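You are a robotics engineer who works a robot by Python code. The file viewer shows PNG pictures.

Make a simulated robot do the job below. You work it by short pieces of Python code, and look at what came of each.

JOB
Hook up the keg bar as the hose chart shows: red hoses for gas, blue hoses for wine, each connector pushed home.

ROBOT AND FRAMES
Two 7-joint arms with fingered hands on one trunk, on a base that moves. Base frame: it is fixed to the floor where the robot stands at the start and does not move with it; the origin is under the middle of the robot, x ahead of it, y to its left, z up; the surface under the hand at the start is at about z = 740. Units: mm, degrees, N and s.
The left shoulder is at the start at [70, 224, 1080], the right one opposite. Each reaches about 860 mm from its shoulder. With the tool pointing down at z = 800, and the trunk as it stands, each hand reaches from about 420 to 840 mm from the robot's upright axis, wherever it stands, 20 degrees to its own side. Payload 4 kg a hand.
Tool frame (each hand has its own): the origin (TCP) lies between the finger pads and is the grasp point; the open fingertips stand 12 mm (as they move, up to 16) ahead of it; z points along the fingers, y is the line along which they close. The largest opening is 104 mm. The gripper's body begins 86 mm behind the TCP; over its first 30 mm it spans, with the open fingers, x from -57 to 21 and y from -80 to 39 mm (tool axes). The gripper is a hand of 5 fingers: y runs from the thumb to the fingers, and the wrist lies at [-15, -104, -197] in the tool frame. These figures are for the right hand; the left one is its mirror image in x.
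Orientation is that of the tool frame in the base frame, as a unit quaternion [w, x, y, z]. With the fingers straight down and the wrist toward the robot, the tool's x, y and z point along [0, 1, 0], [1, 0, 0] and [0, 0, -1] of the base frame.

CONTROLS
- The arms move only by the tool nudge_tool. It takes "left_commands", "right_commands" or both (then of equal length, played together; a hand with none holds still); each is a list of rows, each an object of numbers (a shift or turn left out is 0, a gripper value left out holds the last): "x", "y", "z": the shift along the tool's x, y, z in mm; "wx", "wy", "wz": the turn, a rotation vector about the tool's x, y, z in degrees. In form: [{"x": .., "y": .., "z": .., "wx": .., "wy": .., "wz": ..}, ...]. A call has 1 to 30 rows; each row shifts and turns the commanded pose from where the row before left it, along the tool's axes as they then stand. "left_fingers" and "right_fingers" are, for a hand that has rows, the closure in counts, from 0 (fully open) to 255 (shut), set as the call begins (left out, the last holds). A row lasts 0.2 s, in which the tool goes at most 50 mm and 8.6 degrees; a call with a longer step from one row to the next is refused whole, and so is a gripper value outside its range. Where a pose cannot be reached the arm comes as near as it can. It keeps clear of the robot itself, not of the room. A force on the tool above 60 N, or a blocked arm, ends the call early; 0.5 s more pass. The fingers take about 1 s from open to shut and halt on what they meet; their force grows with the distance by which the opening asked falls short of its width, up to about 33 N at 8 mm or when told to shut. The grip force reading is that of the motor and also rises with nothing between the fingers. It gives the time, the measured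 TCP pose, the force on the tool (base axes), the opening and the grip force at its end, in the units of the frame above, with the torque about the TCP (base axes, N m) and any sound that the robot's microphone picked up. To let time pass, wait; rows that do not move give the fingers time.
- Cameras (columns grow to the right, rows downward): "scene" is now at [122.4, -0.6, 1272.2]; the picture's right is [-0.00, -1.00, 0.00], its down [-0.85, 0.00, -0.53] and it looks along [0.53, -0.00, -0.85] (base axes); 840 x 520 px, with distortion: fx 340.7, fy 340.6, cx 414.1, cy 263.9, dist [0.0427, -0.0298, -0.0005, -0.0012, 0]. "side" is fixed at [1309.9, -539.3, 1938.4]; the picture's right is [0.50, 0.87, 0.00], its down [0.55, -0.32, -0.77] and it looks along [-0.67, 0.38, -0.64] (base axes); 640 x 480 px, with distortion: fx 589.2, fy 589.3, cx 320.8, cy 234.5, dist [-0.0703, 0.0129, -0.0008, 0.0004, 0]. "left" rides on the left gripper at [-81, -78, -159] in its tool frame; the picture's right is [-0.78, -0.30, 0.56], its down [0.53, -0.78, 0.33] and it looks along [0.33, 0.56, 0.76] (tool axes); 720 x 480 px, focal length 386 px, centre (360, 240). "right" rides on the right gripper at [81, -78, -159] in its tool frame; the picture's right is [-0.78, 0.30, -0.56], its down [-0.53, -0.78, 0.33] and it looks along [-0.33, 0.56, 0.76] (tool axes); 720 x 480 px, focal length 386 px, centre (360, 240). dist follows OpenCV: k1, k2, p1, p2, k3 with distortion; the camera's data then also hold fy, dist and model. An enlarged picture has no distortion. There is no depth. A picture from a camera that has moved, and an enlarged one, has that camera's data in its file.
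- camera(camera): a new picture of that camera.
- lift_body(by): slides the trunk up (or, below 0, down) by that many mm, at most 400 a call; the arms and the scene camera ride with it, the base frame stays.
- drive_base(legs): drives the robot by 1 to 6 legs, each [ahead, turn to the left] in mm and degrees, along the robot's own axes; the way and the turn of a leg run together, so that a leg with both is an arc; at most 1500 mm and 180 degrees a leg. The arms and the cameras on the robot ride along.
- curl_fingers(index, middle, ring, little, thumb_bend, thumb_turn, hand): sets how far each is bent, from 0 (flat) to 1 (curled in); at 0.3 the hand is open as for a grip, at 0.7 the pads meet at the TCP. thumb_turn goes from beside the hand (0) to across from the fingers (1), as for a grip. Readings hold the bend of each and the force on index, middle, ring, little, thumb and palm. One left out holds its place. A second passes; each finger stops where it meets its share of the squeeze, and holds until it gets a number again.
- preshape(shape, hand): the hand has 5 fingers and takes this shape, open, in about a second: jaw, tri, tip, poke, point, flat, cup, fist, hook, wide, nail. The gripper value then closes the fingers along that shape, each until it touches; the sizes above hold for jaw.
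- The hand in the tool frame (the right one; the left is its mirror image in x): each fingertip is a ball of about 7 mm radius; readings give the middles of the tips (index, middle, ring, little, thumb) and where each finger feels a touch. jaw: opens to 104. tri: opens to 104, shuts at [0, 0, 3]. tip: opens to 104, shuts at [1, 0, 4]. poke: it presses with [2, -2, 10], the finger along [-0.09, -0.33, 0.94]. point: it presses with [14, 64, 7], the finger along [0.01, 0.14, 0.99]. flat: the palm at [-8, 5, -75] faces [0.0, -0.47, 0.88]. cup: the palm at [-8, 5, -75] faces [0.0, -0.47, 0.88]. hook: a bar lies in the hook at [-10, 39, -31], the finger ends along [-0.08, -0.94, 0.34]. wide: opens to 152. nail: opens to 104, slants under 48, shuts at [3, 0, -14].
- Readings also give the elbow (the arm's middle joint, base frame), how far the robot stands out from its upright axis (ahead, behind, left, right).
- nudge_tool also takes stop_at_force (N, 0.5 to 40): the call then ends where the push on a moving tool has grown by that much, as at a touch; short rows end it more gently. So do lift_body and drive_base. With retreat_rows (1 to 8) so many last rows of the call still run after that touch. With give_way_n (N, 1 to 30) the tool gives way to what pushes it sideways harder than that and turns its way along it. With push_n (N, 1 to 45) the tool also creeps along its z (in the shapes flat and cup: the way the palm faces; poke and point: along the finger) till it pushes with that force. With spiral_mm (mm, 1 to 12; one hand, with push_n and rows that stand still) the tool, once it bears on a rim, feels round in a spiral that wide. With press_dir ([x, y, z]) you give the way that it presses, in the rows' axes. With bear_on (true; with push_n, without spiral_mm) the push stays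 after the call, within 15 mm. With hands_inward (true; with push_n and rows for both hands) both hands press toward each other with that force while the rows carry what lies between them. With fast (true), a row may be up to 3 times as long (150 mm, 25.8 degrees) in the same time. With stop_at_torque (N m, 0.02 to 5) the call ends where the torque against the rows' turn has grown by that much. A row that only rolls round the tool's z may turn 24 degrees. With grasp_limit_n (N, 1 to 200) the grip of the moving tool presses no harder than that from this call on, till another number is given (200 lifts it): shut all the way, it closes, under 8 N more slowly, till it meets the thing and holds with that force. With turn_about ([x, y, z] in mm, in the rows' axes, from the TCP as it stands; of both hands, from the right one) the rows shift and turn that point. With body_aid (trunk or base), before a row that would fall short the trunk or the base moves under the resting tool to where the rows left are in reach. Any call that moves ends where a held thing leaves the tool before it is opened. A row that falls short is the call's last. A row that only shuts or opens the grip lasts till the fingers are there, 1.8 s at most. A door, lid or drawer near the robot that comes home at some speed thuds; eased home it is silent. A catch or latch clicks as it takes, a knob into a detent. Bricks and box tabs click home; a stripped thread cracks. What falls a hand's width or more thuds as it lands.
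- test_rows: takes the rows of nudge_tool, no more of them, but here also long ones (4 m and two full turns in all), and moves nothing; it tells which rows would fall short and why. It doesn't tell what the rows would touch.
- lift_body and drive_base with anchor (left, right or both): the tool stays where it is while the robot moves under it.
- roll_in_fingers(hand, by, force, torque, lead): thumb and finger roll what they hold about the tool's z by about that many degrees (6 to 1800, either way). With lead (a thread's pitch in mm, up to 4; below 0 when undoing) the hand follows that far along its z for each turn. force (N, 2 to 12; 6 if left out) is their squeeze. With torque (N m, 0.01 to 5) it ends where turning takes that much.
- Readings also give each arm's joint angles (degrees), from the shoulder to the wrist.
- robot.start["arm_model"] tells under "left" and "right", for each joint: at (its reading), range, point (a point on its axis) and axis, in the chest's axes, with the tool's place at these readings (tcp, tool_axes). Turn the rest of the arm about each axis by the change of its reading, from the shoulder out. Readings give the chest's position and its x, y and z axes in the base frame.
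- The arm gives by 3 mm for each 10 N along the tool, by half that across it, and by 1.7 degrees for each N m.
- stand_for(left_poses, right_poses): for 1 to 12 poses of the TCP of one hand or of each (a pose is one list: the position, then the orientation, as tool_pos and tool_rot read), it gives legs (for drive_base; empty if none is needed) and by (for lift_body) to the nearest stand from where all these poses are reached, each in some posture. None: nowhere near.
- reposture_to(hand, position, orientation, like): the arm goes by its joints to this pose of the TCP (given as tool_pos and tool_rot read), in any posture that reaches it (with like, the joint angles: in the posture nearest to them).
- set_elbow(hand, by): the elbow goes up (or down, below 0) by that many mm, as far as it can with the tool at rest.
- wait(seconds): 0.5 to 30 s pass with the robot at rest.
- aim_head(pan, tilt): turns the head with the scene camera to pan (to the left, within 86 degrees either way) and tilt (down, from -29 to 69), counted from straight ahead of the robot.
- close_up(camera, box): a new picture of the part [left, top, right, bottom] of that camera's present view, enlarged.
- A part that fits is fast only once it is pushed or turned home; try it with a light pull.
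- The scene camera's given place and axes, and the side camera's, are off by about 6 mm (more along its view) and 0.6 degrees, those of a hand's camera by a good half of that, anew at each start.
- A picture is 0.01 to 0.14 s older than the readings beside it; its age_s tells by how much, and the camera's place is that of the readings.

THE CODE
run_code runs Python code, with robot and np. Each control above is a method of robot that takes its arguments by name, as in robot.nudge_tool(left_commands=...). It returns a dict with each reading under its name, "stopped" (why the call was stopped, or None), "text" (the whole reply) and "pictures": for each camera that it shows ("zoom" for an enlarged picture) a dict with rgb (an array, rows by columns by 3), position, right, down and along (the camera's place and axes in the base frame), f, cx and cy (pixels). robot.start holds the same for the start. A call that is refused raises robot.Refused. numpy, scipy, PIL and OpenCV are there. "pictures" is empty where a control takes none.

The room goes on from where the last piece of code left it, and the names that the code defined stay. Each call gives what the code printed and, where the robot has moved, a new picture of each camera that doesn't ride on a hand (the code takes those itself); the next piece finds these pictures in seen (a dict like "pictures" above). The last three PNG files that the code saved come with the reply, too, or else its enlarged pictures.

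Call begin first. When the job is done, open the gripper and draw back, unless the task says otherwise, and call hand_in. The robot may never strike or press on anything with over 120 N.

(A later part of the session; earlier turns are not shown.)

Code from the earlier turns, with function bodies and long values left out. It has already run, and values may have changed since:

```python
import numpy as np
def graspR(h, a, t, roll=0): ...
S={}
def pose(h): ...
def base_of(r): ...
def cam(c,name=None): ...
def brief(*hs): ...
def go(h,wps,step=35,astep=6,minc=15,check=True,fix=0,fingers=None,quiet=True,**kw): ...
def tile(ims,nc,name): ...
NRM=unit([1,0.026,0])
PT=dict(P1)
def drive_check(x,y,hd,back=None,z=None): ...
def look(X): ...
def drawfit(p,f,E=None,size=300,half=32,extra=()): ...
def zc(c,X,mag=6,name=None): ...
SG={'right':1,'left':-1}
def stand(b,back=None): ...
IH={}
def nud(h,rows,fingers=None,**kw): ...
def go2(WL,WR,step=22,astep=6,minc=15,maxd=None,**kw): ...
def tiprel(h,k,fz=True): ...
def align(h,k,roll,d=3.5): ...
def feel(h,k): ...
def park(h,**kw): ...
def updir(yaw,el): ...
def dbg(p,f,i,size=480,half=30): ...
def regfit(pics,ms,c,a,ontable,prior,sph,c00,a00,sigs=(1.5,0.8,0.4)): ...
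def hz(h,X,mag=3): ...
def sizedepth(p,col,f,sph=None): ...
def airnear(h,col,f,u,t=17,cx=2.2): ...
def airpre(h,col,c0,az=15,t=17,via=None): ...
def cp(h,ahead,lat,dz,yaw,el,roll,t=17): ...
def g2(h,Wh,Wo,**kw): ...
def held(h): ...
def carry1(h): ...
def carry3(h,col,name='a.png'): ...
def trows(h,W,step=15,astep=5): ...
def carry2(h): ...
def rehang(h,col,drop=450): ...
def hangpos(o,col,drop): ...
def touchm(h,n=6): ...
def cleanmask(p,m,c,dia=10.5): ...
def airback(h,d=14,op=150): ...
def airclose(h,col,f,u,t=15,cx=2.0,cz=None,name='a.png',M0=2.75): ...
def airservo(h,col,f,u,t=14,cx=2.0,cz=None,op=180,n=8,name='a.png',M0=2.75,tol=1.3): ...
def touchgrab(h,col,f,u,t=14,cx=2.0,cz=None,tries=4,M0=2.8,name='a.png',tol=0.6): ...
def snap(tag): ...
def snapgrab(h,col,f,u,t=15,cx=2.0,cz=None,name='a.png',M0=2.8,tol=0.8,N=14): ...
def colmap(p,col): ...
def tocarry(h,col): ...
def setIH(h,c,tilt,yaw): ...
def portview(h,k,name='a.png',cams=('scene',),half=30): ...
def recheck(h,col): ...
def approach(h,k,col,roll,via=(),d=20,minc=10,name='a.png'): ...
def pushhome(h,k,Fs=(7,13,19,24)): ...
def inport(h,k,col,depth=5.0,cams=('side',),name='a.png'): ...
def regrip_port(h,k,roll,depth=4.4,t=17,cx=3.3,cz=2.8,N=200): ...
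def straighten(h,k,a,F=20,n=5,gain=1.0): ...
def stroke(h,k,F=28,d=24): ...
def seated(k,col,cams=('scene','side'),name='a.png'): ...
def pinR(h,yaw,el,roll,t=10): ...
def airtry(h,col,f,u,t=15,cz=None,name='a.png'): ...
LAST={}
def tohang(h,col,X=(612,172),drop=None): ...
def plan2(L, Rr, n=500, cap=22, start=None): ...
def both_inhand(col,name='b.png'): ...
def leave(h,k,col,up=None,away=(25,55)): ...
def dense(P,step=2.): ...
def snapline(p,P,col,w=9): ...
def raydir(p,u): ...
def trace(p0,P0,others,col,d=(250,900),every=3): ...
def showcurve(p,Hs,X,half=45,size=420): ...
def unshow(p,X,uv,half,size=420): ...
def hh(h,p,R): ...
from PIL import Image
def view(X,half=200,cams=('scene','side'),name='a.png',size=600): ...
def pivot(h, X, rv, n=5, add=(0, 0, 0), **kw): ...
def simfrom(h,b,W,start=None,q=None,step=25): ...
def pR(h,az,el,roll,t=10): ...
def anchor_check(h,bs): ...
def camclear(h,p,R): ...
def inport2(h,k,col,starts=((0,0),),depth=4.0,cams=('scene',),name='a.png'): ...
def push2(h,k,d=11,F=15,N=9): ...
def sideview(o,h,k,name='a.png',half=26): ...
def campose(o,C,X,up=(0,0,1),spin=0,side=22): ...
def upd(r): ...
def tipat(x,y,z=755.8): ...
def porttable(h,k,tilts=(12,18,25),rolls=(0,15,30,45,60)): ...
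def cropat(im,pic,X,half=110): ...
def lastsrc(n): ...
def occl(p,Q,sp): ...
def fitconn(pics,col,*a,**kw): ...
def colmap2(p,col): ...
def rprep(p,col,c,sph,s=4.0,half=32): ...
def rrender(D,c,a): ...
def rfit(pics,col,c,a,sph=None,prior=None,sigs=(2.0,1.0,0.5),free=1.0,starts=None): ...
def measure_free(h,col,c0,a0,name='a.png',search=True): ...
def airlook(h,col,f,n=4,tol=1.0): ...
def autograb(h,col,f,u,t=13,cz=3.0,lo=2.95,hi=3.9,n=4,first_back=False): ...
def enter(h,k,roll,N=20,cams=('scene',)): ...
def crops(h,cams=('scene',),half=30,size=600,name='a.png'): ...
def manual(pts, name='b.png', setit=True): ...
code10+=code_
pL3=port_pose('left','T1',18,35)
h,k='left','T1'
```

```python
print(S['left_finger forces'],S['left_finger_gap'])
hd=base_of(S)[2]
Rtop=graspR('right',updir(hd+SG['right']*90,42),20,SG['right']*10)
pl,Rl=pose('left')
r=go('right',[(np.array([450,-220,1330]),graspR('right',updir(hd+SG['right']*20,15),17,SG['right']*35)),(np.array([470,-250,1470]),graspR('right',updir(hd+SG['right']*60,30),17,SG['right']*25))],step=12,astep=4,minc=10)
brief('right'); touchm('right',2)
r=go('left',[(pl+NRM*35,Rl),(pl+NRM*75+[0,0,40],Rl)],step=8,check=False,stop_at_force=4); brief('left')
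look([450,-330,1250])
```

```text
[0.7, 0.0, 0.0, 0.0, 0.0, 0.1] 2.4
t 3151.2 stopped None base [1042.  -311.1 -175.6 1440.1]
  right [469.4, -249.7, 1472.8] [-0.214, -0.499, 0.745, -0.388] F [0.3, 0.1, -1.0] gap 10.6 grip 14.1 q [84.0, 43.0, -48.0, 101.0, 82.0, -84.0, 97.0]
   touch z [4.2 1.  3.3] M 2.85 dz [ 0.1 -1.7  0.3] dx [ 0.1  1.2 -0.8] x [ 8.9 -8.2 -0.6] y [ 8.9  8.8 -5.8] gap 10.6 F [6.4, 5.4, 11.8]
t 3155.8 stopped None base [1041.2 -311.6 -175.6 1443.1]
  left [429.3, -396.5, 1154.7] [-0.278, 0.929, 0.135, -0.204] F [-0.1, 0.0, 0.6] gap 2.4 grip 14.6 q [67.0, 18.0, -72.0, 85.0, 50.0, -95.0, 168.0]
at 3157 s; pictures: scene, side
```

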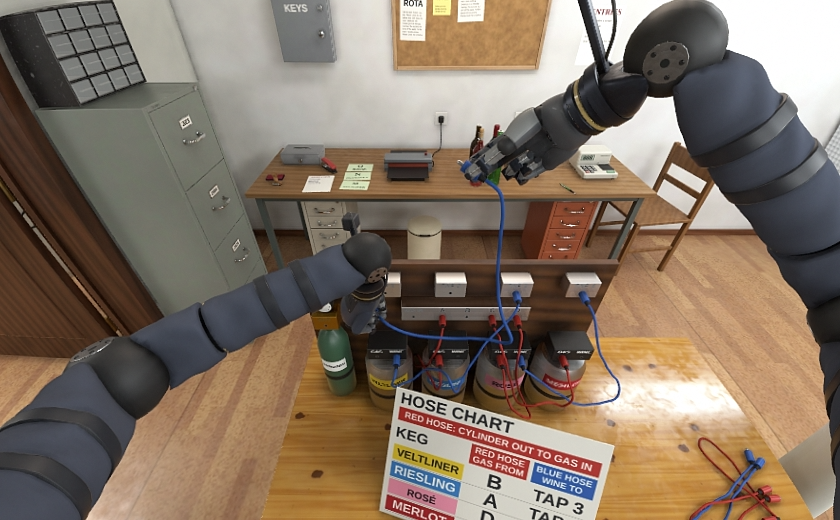

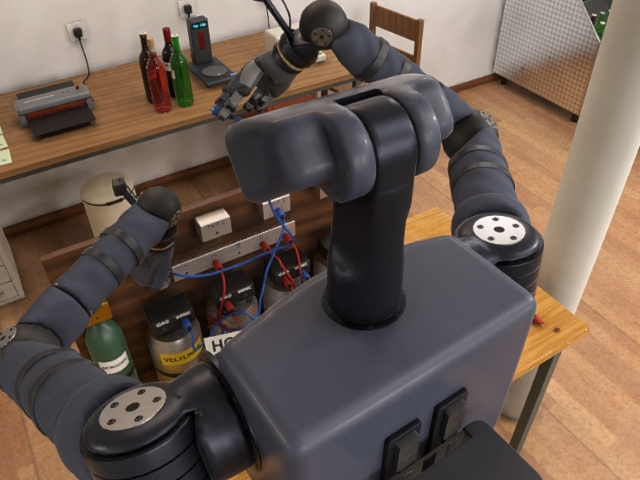

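```python
Rtop=graspR('right',updir(hd+SG['right']*90,42),20,SG['right']*10)
pl,Rl=pose('left')
r=go2([(np.array([490,-385,1170]),Rl)],[(np.array([505,-320,1660]),Rtop)],step=10,astep=4,minc=15,maxd=520)
brief('left','right'); touchm('right',2); look([480,-330,1300]); a=cam('left'); Image.fromarray(a['rgb']).save('a.png')
```

```text
STOPPED stopped in row 18 (left hand): the held thing left the tool; the commanded pose is now the measured one
t 3160.8 stopped stopped in row 18 (left hand): the held thing left the tool; the commanded pose is now the measured one base [1041.9 -312.3 -175.6 1433.8]
  left [477.1, -383.8, 1167.3] [-0.279, 0.929, 0.135, -0.203] F [0.7, 0.7, 0.2] gap 1.4 grip 9.0 q [63.0, 19.0, -67.0, 97.0, 48.0, -104.0, 173.0]
  right [494.1, -304.4, 1614.4] [-0.271, -0.603, 0.616, -0.428] F [0.4, 0.4, -0.3] gap 10.6 grip 14.4 q [95.0, 32.0, -40.0, 89.0, 89.0, -83.0, 86.0]
   touch z [4.4 1.3 3.2] M 2.95 dz [ 0.3 -1.5  0.2] dx [ 0.1  1.4 -0.1] x [ 8.9 -8.1  0. ] y [ 9.   8.8 -5.7] gap 10.6 F [6.5, 5.2, 11.7]
at 3163 s; pictures: scene, side, a.png
```

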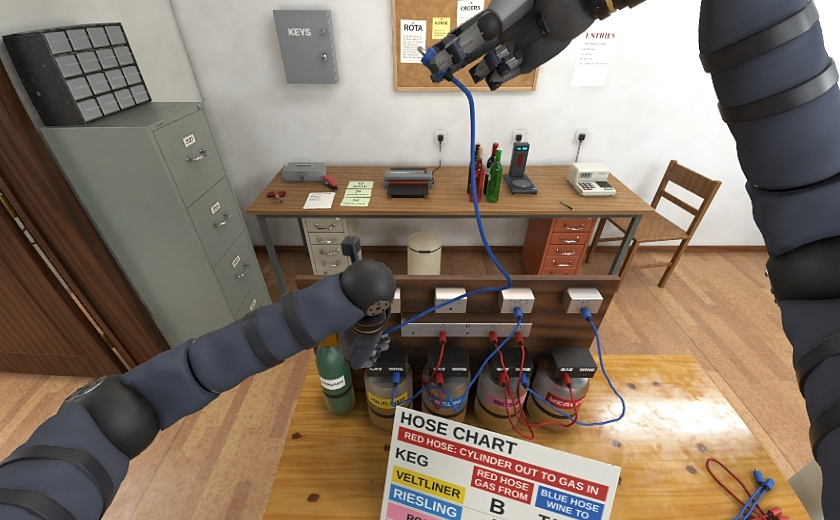

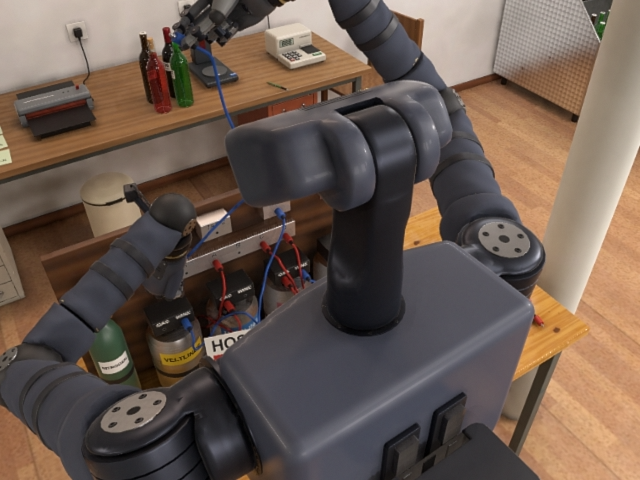

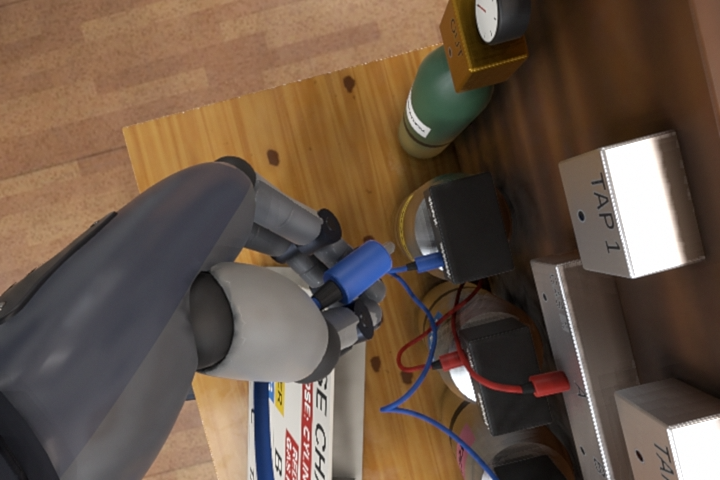

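```python
pl,Rl=pose('left')
r=go('right',[(np.array([505,-330,1672]),Rtop)],step=8,astep=3,minc=15); touchm('right',1)
nud('left',[{}]*5,120,grasp_limit_n=14)
r=go('left',[(pl+[0,-40,-5],Rl),(pl+[10,-110,20],Rl)],step=8,minc=15,stop_at_force=3); brief('left','right'); touchm('right',2)
upd(robot.wait(seconds=2)); look([480,-330,1250])
```

```text
touch z [4.6 1.5 3.5] M 3.20 dz [ 0.5 -1.3  0.5] dx [ 0.3  2.1 -0.3] x [ 9.1 -7.4 -0.2] y [ 9.2  9.7 -5.9] gap 10.6 F [6.6, 5.2, 11.7]
t 3173.0 stopped None base [1042.2 -312.8 -175.6 1433.5]
  left [486.1, -495.6, 1185.7] [-0.279, 0.929, 0.135, -0.203] F [0.0, -0.1, 0.2] gap 56.0 grip 0.0 q [62.0, 36.0, -61.0, 106.0, 53.0, -102.0, 165.0]
  right [506.8, -330.4, 1674.8] [0.286, 0.64, -0.567, 0.433] F [0.1, -0.3, -0.7] gap 10.6 grip 13.5 q [101.0, 25.0, -39.0, 81.0, 91.0, -83.0, 80.0]
   touch z [4.2 0.8 2.7] M 2.57 dz [ 0.1 -2.  -0.3] dx [-0.3  1.  -0.2] x [ 8.6 -8.4 -0.1] y [ 9.2  9.3 -5.9] gap 10.6 F [6.5, 5.3, 11.8]
at 3177 s; pictures: scene, side
```

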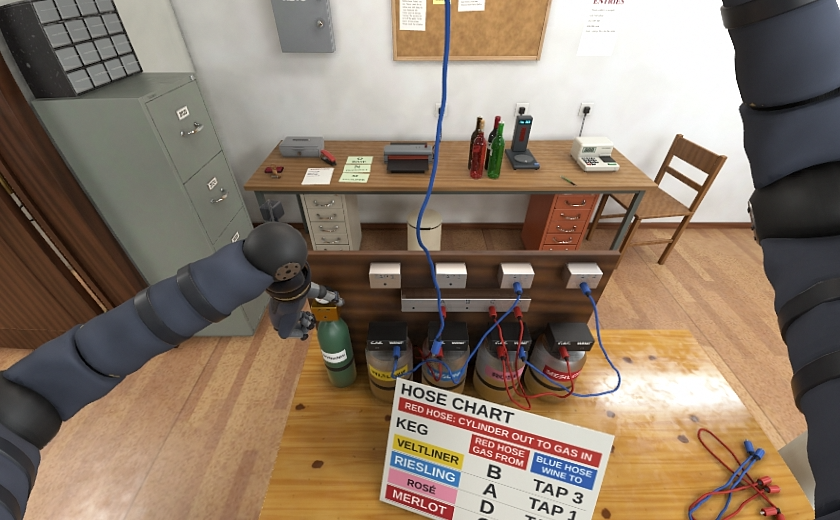

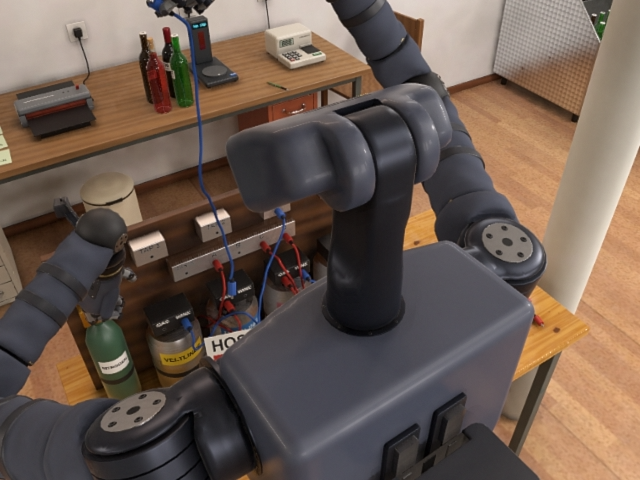

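```python
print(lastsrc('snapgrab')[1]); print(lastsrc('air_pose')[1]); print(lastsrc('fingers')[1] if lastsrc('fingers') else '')
go('left',[park('left',lat=300)],minc=15)
for k in (False,True): print(k,drive_check(1125,150,166,back=k))
stand((1125,150,166,1435),back=False); brief('right'); touchm('right',4); look([612,215,1200])
```

```text
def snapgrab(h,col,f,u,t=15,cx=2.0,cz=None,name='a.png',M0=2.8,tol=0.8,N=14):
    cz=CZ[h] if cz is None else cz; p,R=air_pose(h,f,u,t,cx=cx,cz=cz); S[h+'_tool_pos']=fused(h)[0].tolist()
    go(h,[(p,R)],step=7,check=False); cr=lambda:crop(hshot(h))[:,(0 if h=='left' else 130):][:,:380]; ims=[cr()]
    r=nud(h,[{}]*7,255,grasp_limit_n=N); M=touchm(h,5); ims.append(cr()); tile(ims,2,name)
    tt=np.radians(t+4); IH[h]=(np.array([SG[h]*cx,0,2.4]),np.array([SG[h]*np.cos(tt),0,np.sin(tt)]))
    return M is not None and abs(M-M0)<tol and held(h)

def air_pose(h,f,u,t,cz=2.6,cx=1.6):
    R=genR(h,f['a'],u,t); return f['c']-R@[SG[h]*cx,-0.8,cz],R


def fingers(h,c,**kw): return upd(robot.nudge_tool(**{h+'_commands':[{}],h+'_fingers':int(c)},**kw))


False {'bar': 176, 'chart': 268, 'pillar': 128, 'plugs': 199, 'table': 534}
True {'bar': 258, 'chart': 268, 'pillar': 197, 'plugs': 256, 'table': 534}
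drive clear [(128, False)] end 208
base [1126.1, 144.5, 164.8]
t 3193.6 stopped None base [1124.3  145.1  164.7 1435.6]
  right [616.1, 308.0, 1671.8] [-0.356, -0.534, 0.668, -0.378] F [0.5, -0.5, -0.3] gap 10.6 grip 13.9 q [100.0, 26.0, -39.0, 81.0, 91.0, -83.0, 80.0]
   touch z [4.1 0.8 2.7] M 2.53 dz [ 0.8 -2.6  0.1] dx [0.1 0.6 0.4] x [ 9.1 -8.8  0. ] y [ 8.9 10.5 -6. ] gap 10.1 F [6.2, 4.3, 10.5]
at 3197 s; pictures: scene, side
```

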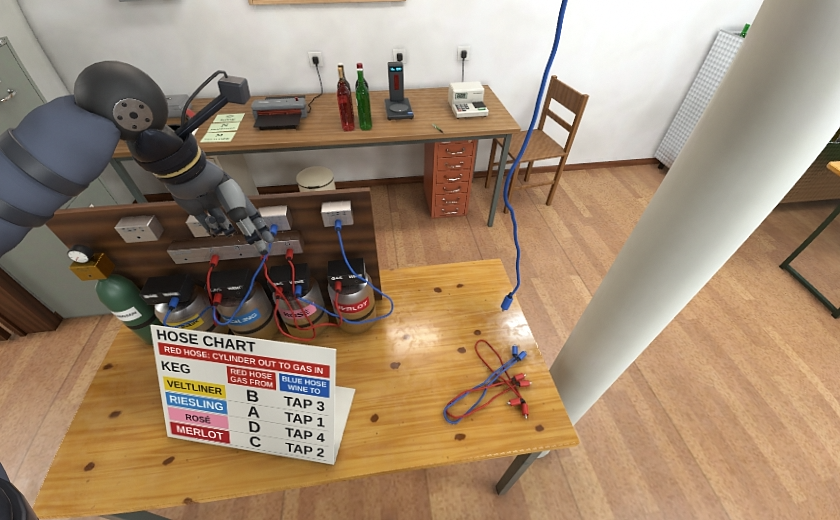

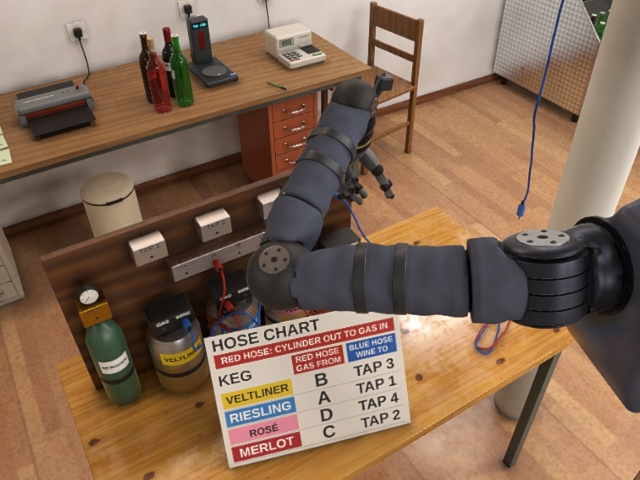

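```python
nud('right',[{}]*2,255,grasp_limit_n=8); touchm('right',3)
hd=base_of(S)[2]
r=go('right',[(np.array([612,200,1590]),graspR('right',updir(hd+SG['right']*90,42),20,SG['right']*10))],step=12,astep=3); touchm('right',2)
upd(robot.wait(seconds=2))
c0=hangpos('right','blue',565); print(c0)
u,f=airpre('left','blue',c0); tile(f['ims'],2,'a.png'); brief('left'); touchm('right',2)
```

```text
touch z [2.9 0.8 2. ] M 1.92 dz [-0.4 -2.  -1.2] dx [ 0.2 -0.2 -0.2] x [ 9.2 -9.3  0.1] y [ 8.6 10.  -5.8] gap 11.4 F [4.0, 2.3, 6.0]
   touch z [3.  1.5 2. ] M 2.15 dz [-0.3 -1.3 -1.2] dx [-0.  -0.3 -0.1] x [ 9.  -9.4  0.2] y [ 9.1 10.  -5.6] gap 11.4 F [4.0, 2.4, 6.1]
guess [ 617.14  228.36 1025.1 ] blobs [array([ 606.,  242., 1025.]), array([ 669.,  406., 1025.]), array([ 681.,  416., 1025.]), array([ 712.,   30., 1025.])]
[ 606.41  241.76 1025.1 ]
settled after 2
free [ 604.17  242.57 1025.66] [ 0.26 -0.36 -0.9 ] [100, 99] (5.8, 0.1, 0, [-0.5])
t 3219.3 stopped None base [1124.4  145.5  164.7 1435.2]
  left [680.0199341201194, 216.5290043304605, 1029.5099186745558] [-0.595196283266642, 0.0011098975933965319, 0.8035793101115033, 0.0006669884766452087] F [-0.1, 0.1, -1.1] gap 42.8 grip 0.0 q [54.0, 28.0, -122.0, 111.0, -44.0, -77.0, 34.0]
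   touch z [3.6 1.  3.2] M 2.58 dz [ 0.4 -2.9  0.1] dx [0.2 0.6 0.4] x [ 8.  -8.6 -0.3] y [ 9.4 10.4 -6.1] gap 10.4 F [3.7, 2.4, 5.9]
at 3220 s; pictures: scene, side, a.png
```

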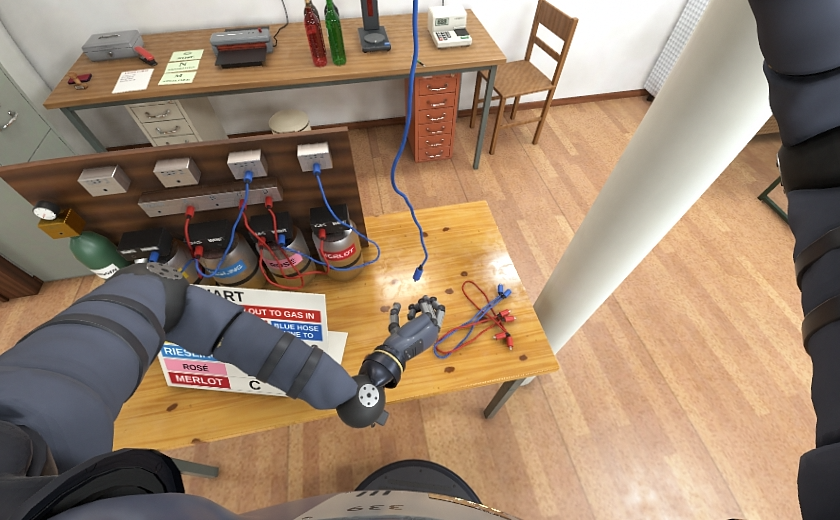

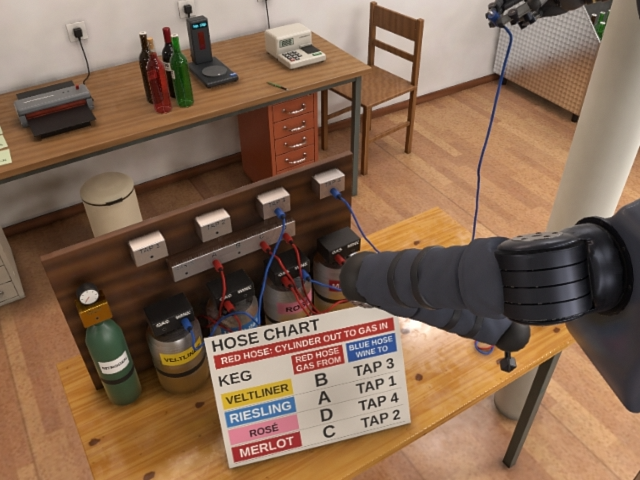

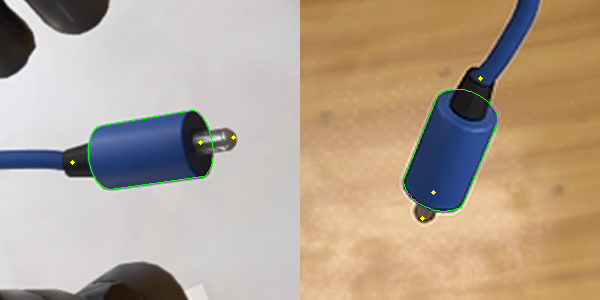

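```python
ok=autograb('left','blue',f,u,t=11,cz=3.6,n=2,lo=3.05,hi=4.0); print(ok); brief('left'); touchm('right',2)
```

```text
free [ 603.82  242.94 1024.93] [ 0.26 -0.36 -0.89] [100, 99] (2.5, 0.1, 0, [-0.3])
free [ 603.95  242.92 1024.93] [ 0.27 -0.36 -0.89] [100, 99] (2.5, 0.1, 0, [-0.2])
   touch z [4.2 1.8 3. ] M 2.97 dz [ 0.2 -1.7 -0. ] dx [ 0.4 -0.2 -0.3] x [-7.9  8.9 -0. ] y [ 5.9  7.  -8.8] gap 9.3 F [8.5, 5.6, 14.1]
   touch z [4.2 1.8 3.1] M 3.01 dz [ 0.1 -1.6  0.1] dx [ 0.  -0.5 -0.3] x [-8.1  8.8 -0. ] y [ 5.8  6.8 -9. ] gap 9.3 F [8.5, 5.5, 14.3]
try 0 cz 3.6 M 3.01
free [ 602.04  243.36 1025.52] [ 0.27 -0.37 -0.89] [100, 99] (4.5, 0.1, 0, [-0.3])
free [ 601.79  242.57 1025.49] [ 0.27 -0.37 -0.89] [100, 98] (2.7, 0.1, 0, [-1.2])
free [ 601.77  242.57 1025.45] [ 0.27 -0.37 -0.89] [100, 98] (2.7, 0.1, 0, [-1.2])
   touch z [3.9 3.3 3. ] M 3.42 dz [ 0.  -0.8  0.1] dx [0.4 0.5 0.3] x [-8.2  9.3 -0.1] y [  3.2   5.1 -11.2] gap 7.9 F [8.4, 5.6, 14.1]
   touch z [4.2 2.9 2.9] M 3.33 dz [0.3 0.2 0. ] dx [-0.2 -0.2  0.4] x [-8.8  8.6 -0. ] y [  3.6   4.7 -10.8] gap 7.8 F [8.5, 5.6, 13.9]
try 1 cz 3.83 M 3.33
True
t 3254.7 stopped None base [1126.6  146.   164.7 1435.9]
  left [605.2, 246.2, 1028.5] [-0.513, 0.103, 0.836, -0.162] F [0.0, -0.3, 0.3] gap 7.8 grip 14.4 q [66.0, 22.0, -114.0, 104.0, -4.0, -67.0, 11.0]
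   touch z [4.  0.9 2.4] M 2.47 dz [ 1.6 -2.4 -0.7] dx [-0.4  1.4  0.2] x [ 8.8 -7.9 -0.1] y [ 8.9 10.2 -5.8] gap 11.2 F [3.7, 2.6, 6.2]
at 3255 s; pictures: scene, side, b.png, a.png
```

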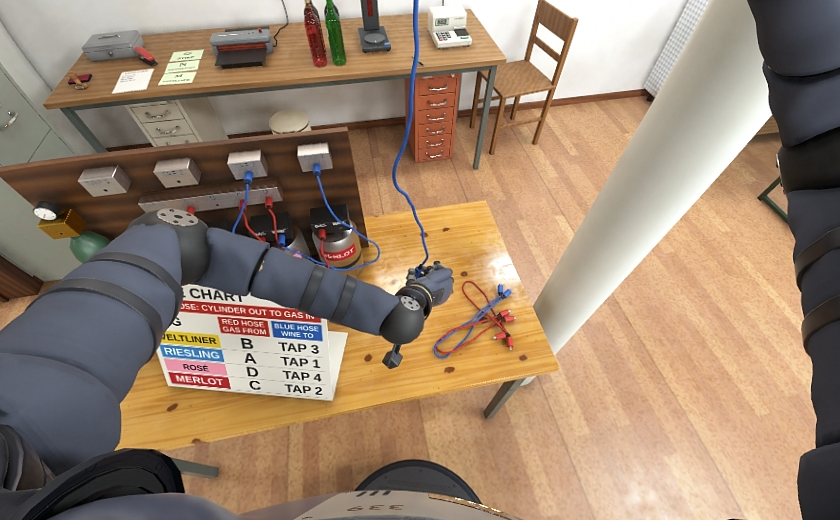

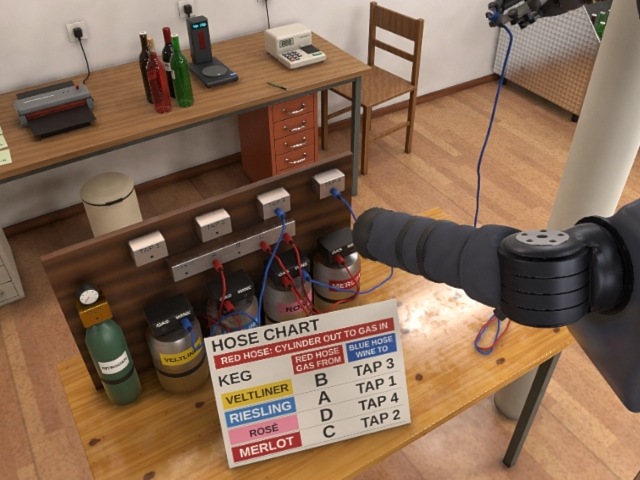

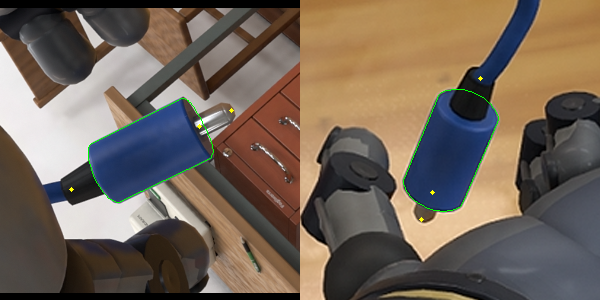

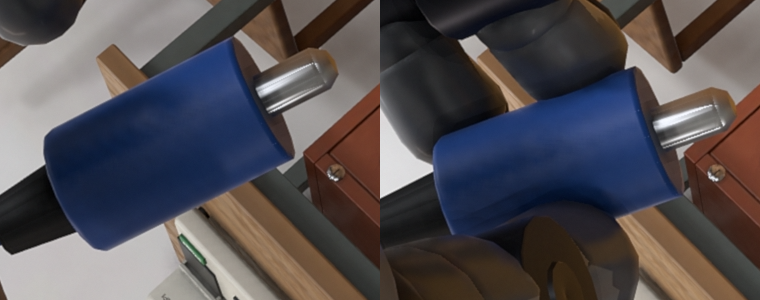

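```python
nud('left',[{}]*2,255,grasp_limit_n=10)
def held(h):
    F=S[h+'_finger forces']; return F[0]>1.2 and F[1]>1.0 and F[4]>2.5 and S[h+'_finger_gap']>4
code10+='''
def held(h):
    F=S[h+'_finger forces']; return F[0]>1.2 and F[1]>1.0 and F[4]>2.5 and S[h+'_finger_gap']>4
'''
ok=tocarry('left','blue'); print(ok)
if ok:
    u=tohang('right','blue',X=(612,180)); brief('left','right')
```

```text
touch z [5.3 3.1 3. ] M 3.78 dz [ 0.5 -0.6 -0.2] dx [ 0.7 -0.2 -0.6] x [-9.1  9.2 -1.2] y [  4.1   5.4 -11. ] gap 9.4 F [6.3, 4.0, 10.2]
   touch z [4.1 1.3 2.1] M 2.50 dz [ 1.7 -2.  -1. ] dx [0.4 1.3 0.5] x [ 9.6 -8.   0.2] y [ 8.7 10.4 -4.6] gap 11.1 F [3.7, 2.6, 6.2]
   touch z [4.8 2.6 2.7] M 3.37 dz [-0.1 -1.2 -0. ] dx [ 0.6 -0.4 -0.6] x [-8.   9.  -0.6] y [  4.4   5.1 -10.8] gap 9.5 F [6.1, 4.1, 10.2]
   touch z [3.6 0.1 3.5] M 2.40 dz [ 0.  -3.5  0.4] dx [-0.5  0.1  0.2] x [ 8.4 -8.3 -0.2] y [ 9.   7.8 -5.8] gap 11.2 F [5.1, 1.6, 6.8]
   gap 8.0 F [6.1, 3.7, 0.0, 0.1, 9.9, 0.1] d [[2.5, -5.0, 1.5], [0.8, -5.1, -1.9], [0.7, 4.5, 2.3]] touch [[-8.1, 3.6, 6.1], [9.2, 4.1, 2.9], [-1.1, -11.2, 4.5]]
   gap 12.0 F [5.1, 2.2, 0.0, 0.0, 7.0, 0.0] d [[-1.1, -4.2, 0.2], [0.2, -5.6, -3.7], [0.7, 5.9, -1.2]] touch [[7.8, 9.7, 3.8], [-8.2, 7.6, -0.1], [0.4, -5.3, 1.9]]
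left c [-2.98 -3.14  5.54] tilt 14.8 yaw -6.4 tip [-24.07  -5.59  11.12] [21, 18] (0.18, 0.092, 0.19, [1.4])
right c [2.18 2.78 2.24] tilt 26.8 yaw -6.1 tip [21.66  0.44 12.08] [24, 0] (0.12, 0.092, 1.08, [1.9])
True
   [heard] thud
STOPPED stopped in row 1 (right hand): the held thing left the tool; the commanded pose is now the measured one
   no touch
   touch z [5.3 3.7 3.7] M 4.23 dz [-0.6  0.   1. ] dx [-0.3 -0.3 -1.1] x [-8.8  8.6 -0.9] y [  3.2   6.1 -10.4] gap 8.7 F [6.7, 3.6, 10.0]
[0.1, 0.4, -0.3] [0.4, -0.4, -0.1]
PROBLEM
t 3283.7 stopped None base [1124.6  145.5  164.7 1431.1]
  left [576.6, 187.6, 1306.8] [-0.37, 0.875, -0.312, 0.001] F [0.4, -0.4, -0.1] gap 8.7 grip 10.0 q [78.0, 37.0, -59.0, 101.0, 80.0, -102.0, 129.0]
  right [632.3, 391.0, 1310.8] [-0.095, -0.068, 0.929, -0.352] F [0.1, 0.4, -0.3] gap 0.1 grip 7.9 q [80.0, 37.0, -60.0, 101.0, 80.0, -102.0, 129.0]
at 3284 s; pictures: scene, side, a.png
```

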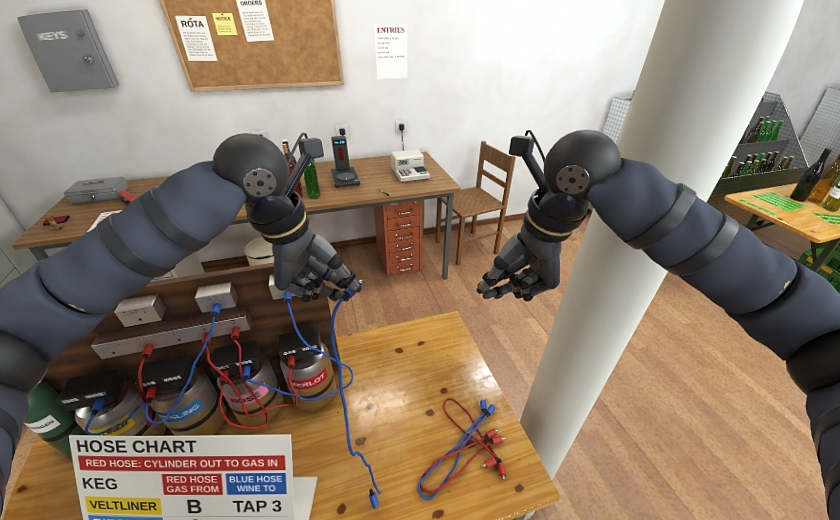

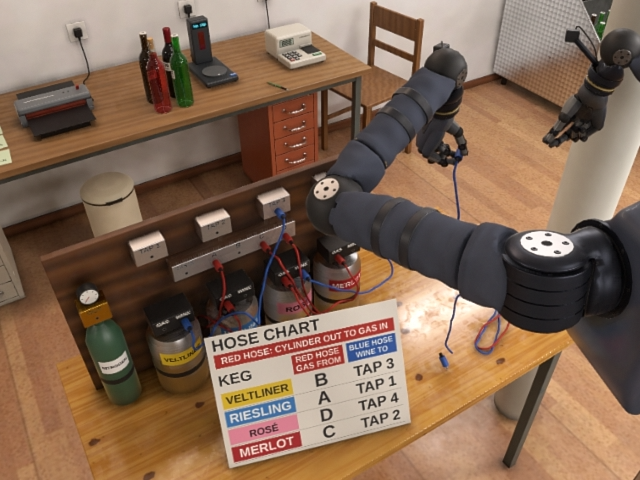

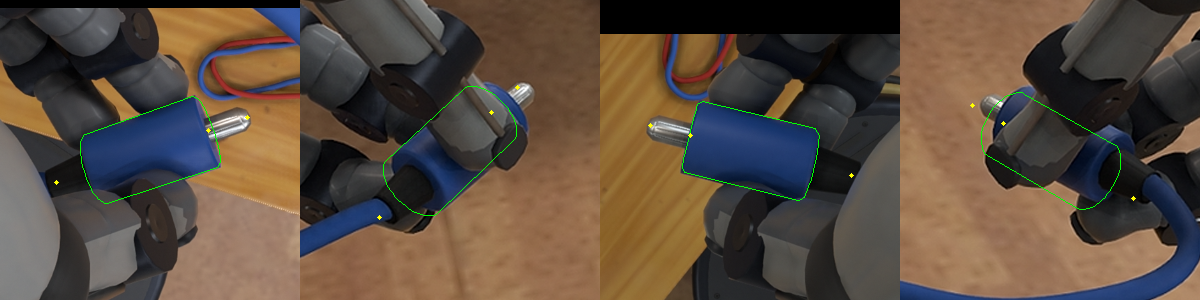

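```python
nud('left',[{}]*2,255,grasp_limit_n=13); touchm('left',3)
hd=base_of(S)[2]
go('right',[park('right',lat=300)],minc=15)
r=go('left',[cp('left',600,80,40,60,30,25),(np.array([612,190,1590]),graspR('left',updir(hd+SG['left']*90,42),15,SG['left']*10))],step=14,astep=4); touchm('left',3)
upd(robot.wait(seconds=3))
c0=hangpos('left','blue',570); print(c0)
u,f=airpre('right','blue',c0); tile(f['ims'],2,'a.png'); brief('right'); touchm('left',3)
```

```text
touch z [4.9 3.4 3. ] M 3.79 dz [0.7 0.2 0.3] dx [ 0.5 -0.8 -1. ] x [-8.9  8.7 -0.8] y [  3.2   4.8 -11. ] gap 8.6 F [8.2, 4.8, 12.6]
   touch z [5.  3.1 3.2] M 3.76 dz [ 0.8 -0.9  0.5] dx [-0.  -0.1 -0.9] x [-9.4  9.1 -0.7] y [  2.7   4.9 -11.2] gap 8.6 F [8.3, 4.6, 12.8]
guess [ 601.54  163.5  1020.3 ] blobs [array([ 603.,  139., 1020.]), array([ 709.,   28., 1020.]), array([ 691.,  -48., 1020.]), array([ 666.,  404., 1020.])]
[ 602.51  138.95 1020.3 ]
settled after 3
free [ 599.45  148.72 1028.31] [ 0.54 -0.24 -0.81] [99, 99] (5.5, 0.1, 0, [0.1])
t 3315.9 stopped None base [1125.6  145.2  164.7 1431.4]
  right [679.7820917453882, 121.22931004442803, 1022.954068437379] [-0.1566932337326277, 0.7751861112646814, -0.21024720492610088, -0.5747432785387883] F [0.3, 0.3, 0.3] gap 43.1 grip 0.1 q [51.0, -5.0, -120.0, 90.0, -29.0, -85.0, 30.0]
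   touch z [5.9 3.1 4.1] M 4.36 dz [ 1.4 -1.3  1. ] dx [ 2.4 -0.6 -1.3] x [-8.4  8.9 -0.9] y [  3.7   6.  -10.9] gap 7.4 F [7.9, 5.1, 13.2]
at 3317 s; pictures: scene, side, a.png
```

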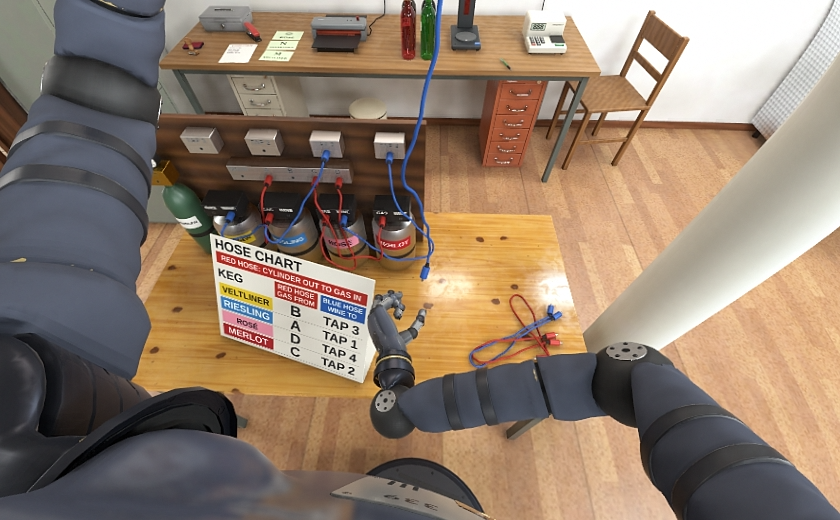

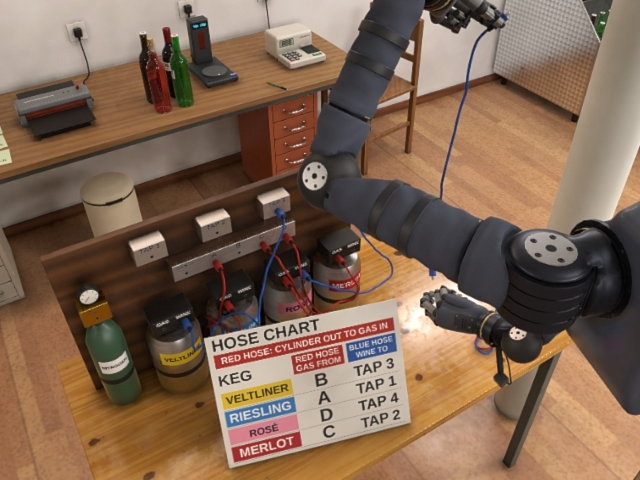

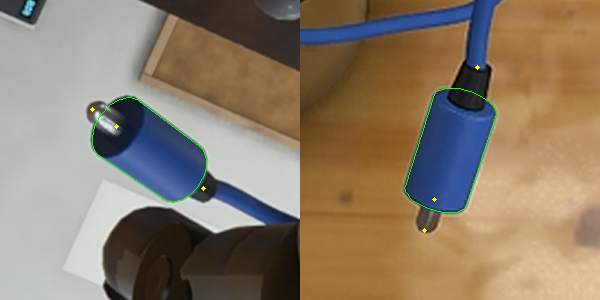

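```python
ok=autograb('right','blue',f,u,t=15,cz=3.7,n=2,lo=3.0,hi=4.0); print(ok); brief('right'); touchm('left',3)
```

```text
free [ 604.46  148.2  1030.87] [ 0.62 -0.26 -0.74] [100, 0] (8.5, 0.1, 0, [0.0])
free [ 604.61  148.2  1030.91] [ 0.62 -0.26 -0.74] [100, 0] (8.5, 0.1, 0, [0.0])
free [ 603.89  148.25 1030.62] [ 0.61 -0.26 -0.75] [100, 0] (8.3, 0.1, 0, [0.0])
free [ 605.57  148.07 1031.28] [ 0.63 -0.26 -0.73] [100, 0] (8.7, 0.1, 0, [0.0])
no fit
False
t 3332.8 stopped None base [1125.6  145.3  164.7 1430.9]
  right [606.366160164161, 144.45439602848572, 1039.1950372201163] [-0.12395890362042505, 0.9128341480992573, -0.23398131047327647, -0.3108387920230252] F [-0.3, 0.6, 0.3] gap 41.0 grip 0.1 q [59.0, 4.0, -96.0, 90.0, 13.0, -61.0, 15.0]
   touch z [4.7 3.2 3.1] M 3.66 dz [-0.2 -1.2 -0. ] dx [ 1.3 -0.3 -1.4] x [-7.8  9.2 -1. ] y [  4.3   4.9 -11.1] gap 8.1 F [8.5, 5.0, 13.2]
at 3334 s; pictures: scene, side, b.png
```

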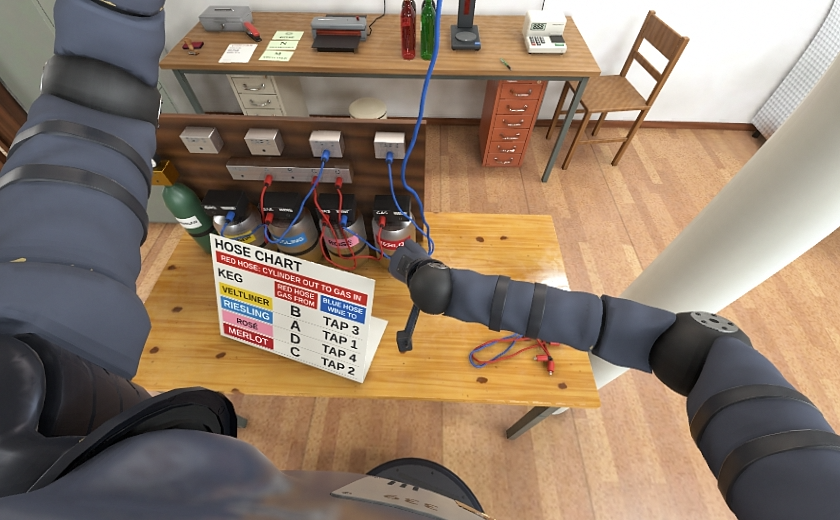

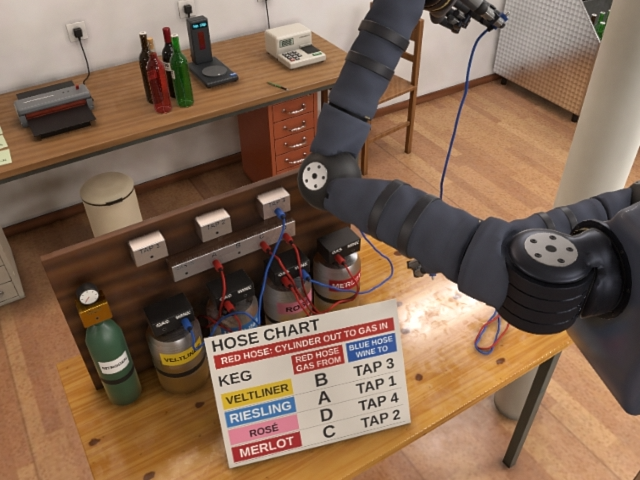

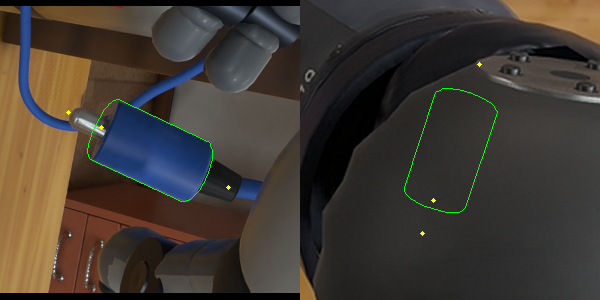

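```python
f0=dict(f); print(f0['c'],f0['a'])
q=hz('right',f0['c'],3.5); q2=zc('side',f0['c'],mag=6)
tile([drawfit(q,f0,half=30,size=500),drawfit(q2,f0,half=40,size=500)],2,'a.png')
```

```text
[ 599.45  148.72 1028.31] [ 0.54 -0.24 -0.81]
at 3334 s; pictures: a.png
```

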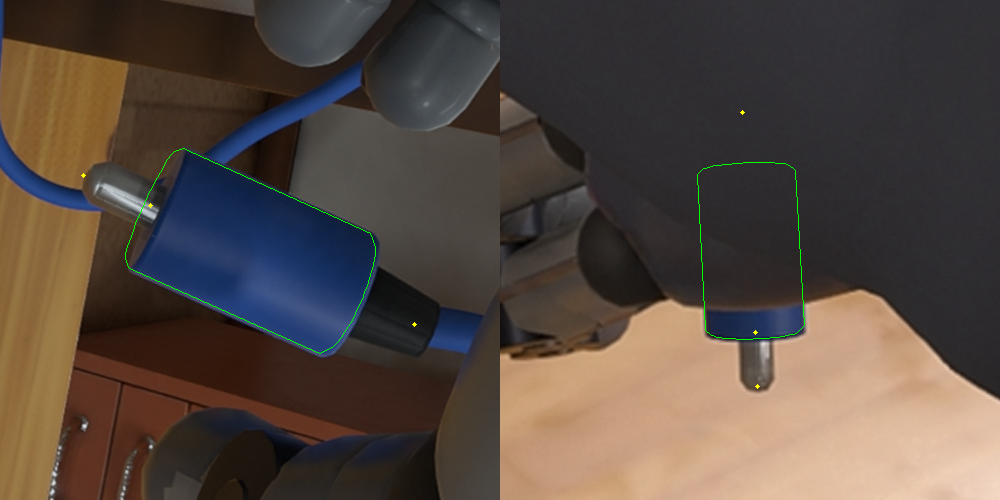

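```python
ok=snapgrab('right','blue',f0,u,t=15,cz=3.7,M0=3.4); print(ok); touchm('right',5); touchm('left',3)
```

```text
touch z [5.3 2.1 3.3] M 3.55 dz [ 0.4 -0.7  0.8] dx [-0.2 -0.3  0.5] x [ 8.9 -9.2 -0.1] y [ 5.   7.2 -9.3] gap 8.1 F [8.5, 5.6, 14.3]
True
   touch z [4.9 2.3 3.3] M 3.49 dz [-0.  -0.5  0.8] dx [-0.4  0.1  0.7] x [ 8.8 -8.8  0.1] y [ 5.2  6.9 -8.8] gap 8.1 F [8.7, 5.6, 14.2]
   touch z [4.8 3.4 2.8] M 3.70 dz [-0.1 -1.  -0.3] dx [ 1.2 -0.3 -1.2] x [-7.9  9.2 -0.8] y [  4.1   4.8 -10.6] gap 8.1 F [8.3, 5.0, 13.2]
at 3341 s; pictures: scene, side, a.png
```

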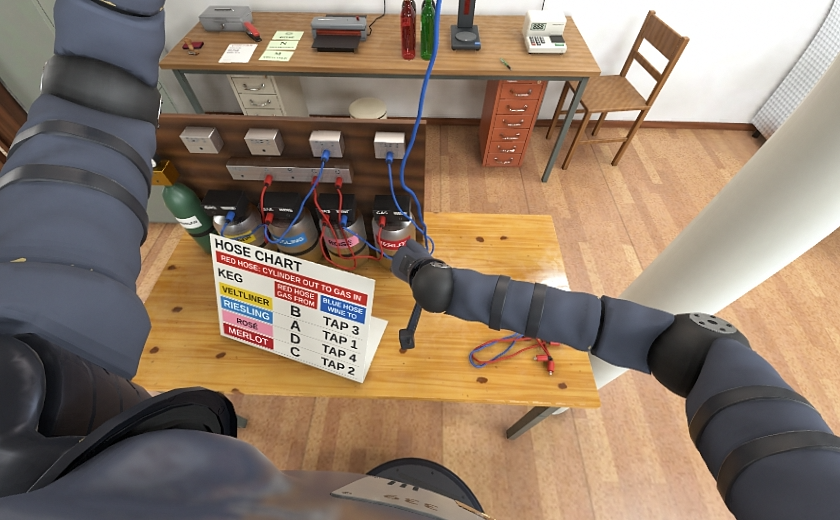

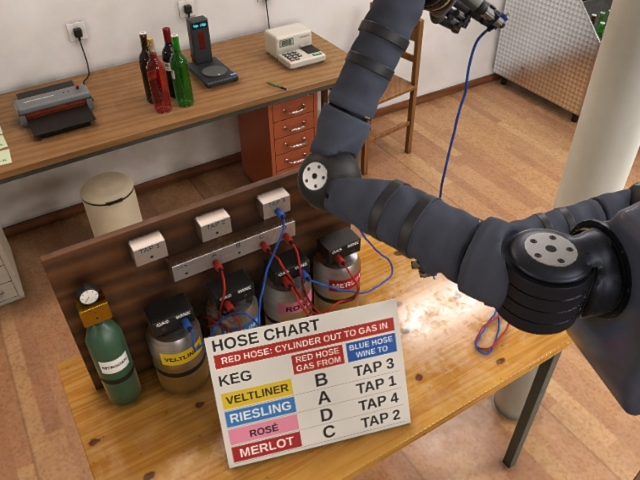

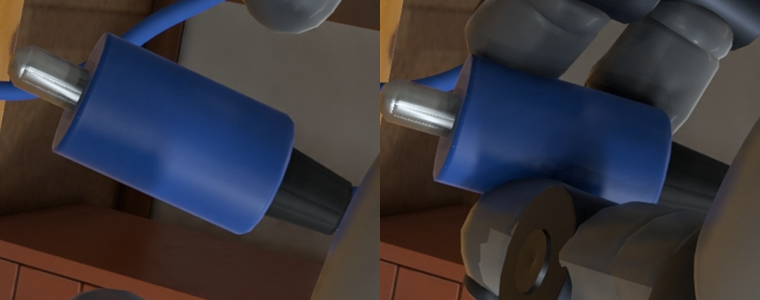

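```python
ok=tocarry('right','blue'); print(ok); 
crops('left',name='b.png'); CL=LAST['crops']; crops('right',name='c.png'); CR=LAST['crops']; touchm('left',3); touchm('right',3)
```

```text
touch z [5.7 3.2 3. ] M 3.95 dz [ 0.8 -1.2 -0.3] dx [ 0.9 -0.3 -0.5] x [-8.2  9.2 -1.1] y [  3.9   5.1 -10.8] gap 8.2 F [8.0, 4.7, 12.8]
   touch z [5.  2.2 3.4] M 3.50 dz [ 0.  -0.6  0.2] dx [-0.7 -0.2  0.2] x [ 8.4 -9.1 -0. ] y [ 4.7  6.6 -9.1] gap 7.5 F [8.6, 5.3, 13.9]
   touch z [6.6 2.7 2.7] M 3.97 dz [ 1.5 -1.8 -0.9] dx [ 0.8 -0.6 -0.6] x [-7.9  8.9 -0.6] y [  3.1   5.6 -10.7] gap 8.1 F [7.4, 4.9, 12.8]
   touch z [5.1 2.2 3. ] M 3.40 dz [ 0.2 -2.  -0.2] dx [-1.2 -0.8  0.4] x [ 8.  -9.2  0.2] y [ 4.8  7.4 -9.2] gap 7.5 F [8.7, 5.2, 13.8]
   gap 8.6 F [7.1, 4.6, 0.1, 0.1, 12.4, 0.0] d [[0.4, -4.8, 2.6], [-0.1, -4.4, -1.3], [-1.0, 5.1, -1.1]] touch [[-8.2, 2.5, 6.8], [9.4, 5.8, 3.1], [-0.9, -11.1, 2.5]]
   gap 7.5 F [8.5, 5.2, 0.0, 0.0, 13.9, 0.0] d [[-1.3, -4.6, 0.2], [-0.5, -5.2, -1.4], [-0.1, 5.1, -0.1]] touch [[7.9, 4.0, 5.1], [-8.8, 7.1, 2.8], [-0.3, -8.8, 3.0]]
left c [-1.17 -3.39  6.88] tilt 23.2 yaw -3.0 tip [-21.32  -4.55  15.5 ] [40, 31] (0.17, 0.058, 0.1, [-0.7])
right c [ 2.37 -1.9   3.77] tilt 17.2 yaw -9.0 tip [23.08 -5.34 10.16] [17, 18] (0.29, 0.13, 0.23, [-2.7])
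True
   touch z [6.5 3.5 5. ] M 4.99 dz [ 2.7 -0.6  1.4] dx [1.  0.7 0.6] x [-8.1  9.   0.7] y [  1.8   4.4 -11.2] gap 6.3 F [3.6, 4.1, 7.0]
   [heard] thud
   touch z [4.9 1.5 2.5] M 2.94 dz [-0.  -2.5 -1.2] dx [-1.5  0.   1.2] x [ 7.7 -9.1  0.2] y [ 5.5  7.8 -8.7] gap 7.4 F [9.2, 5.6, 14.4]
at 3370 s; pictures: scene, side, a.png, b.png, c.png
```

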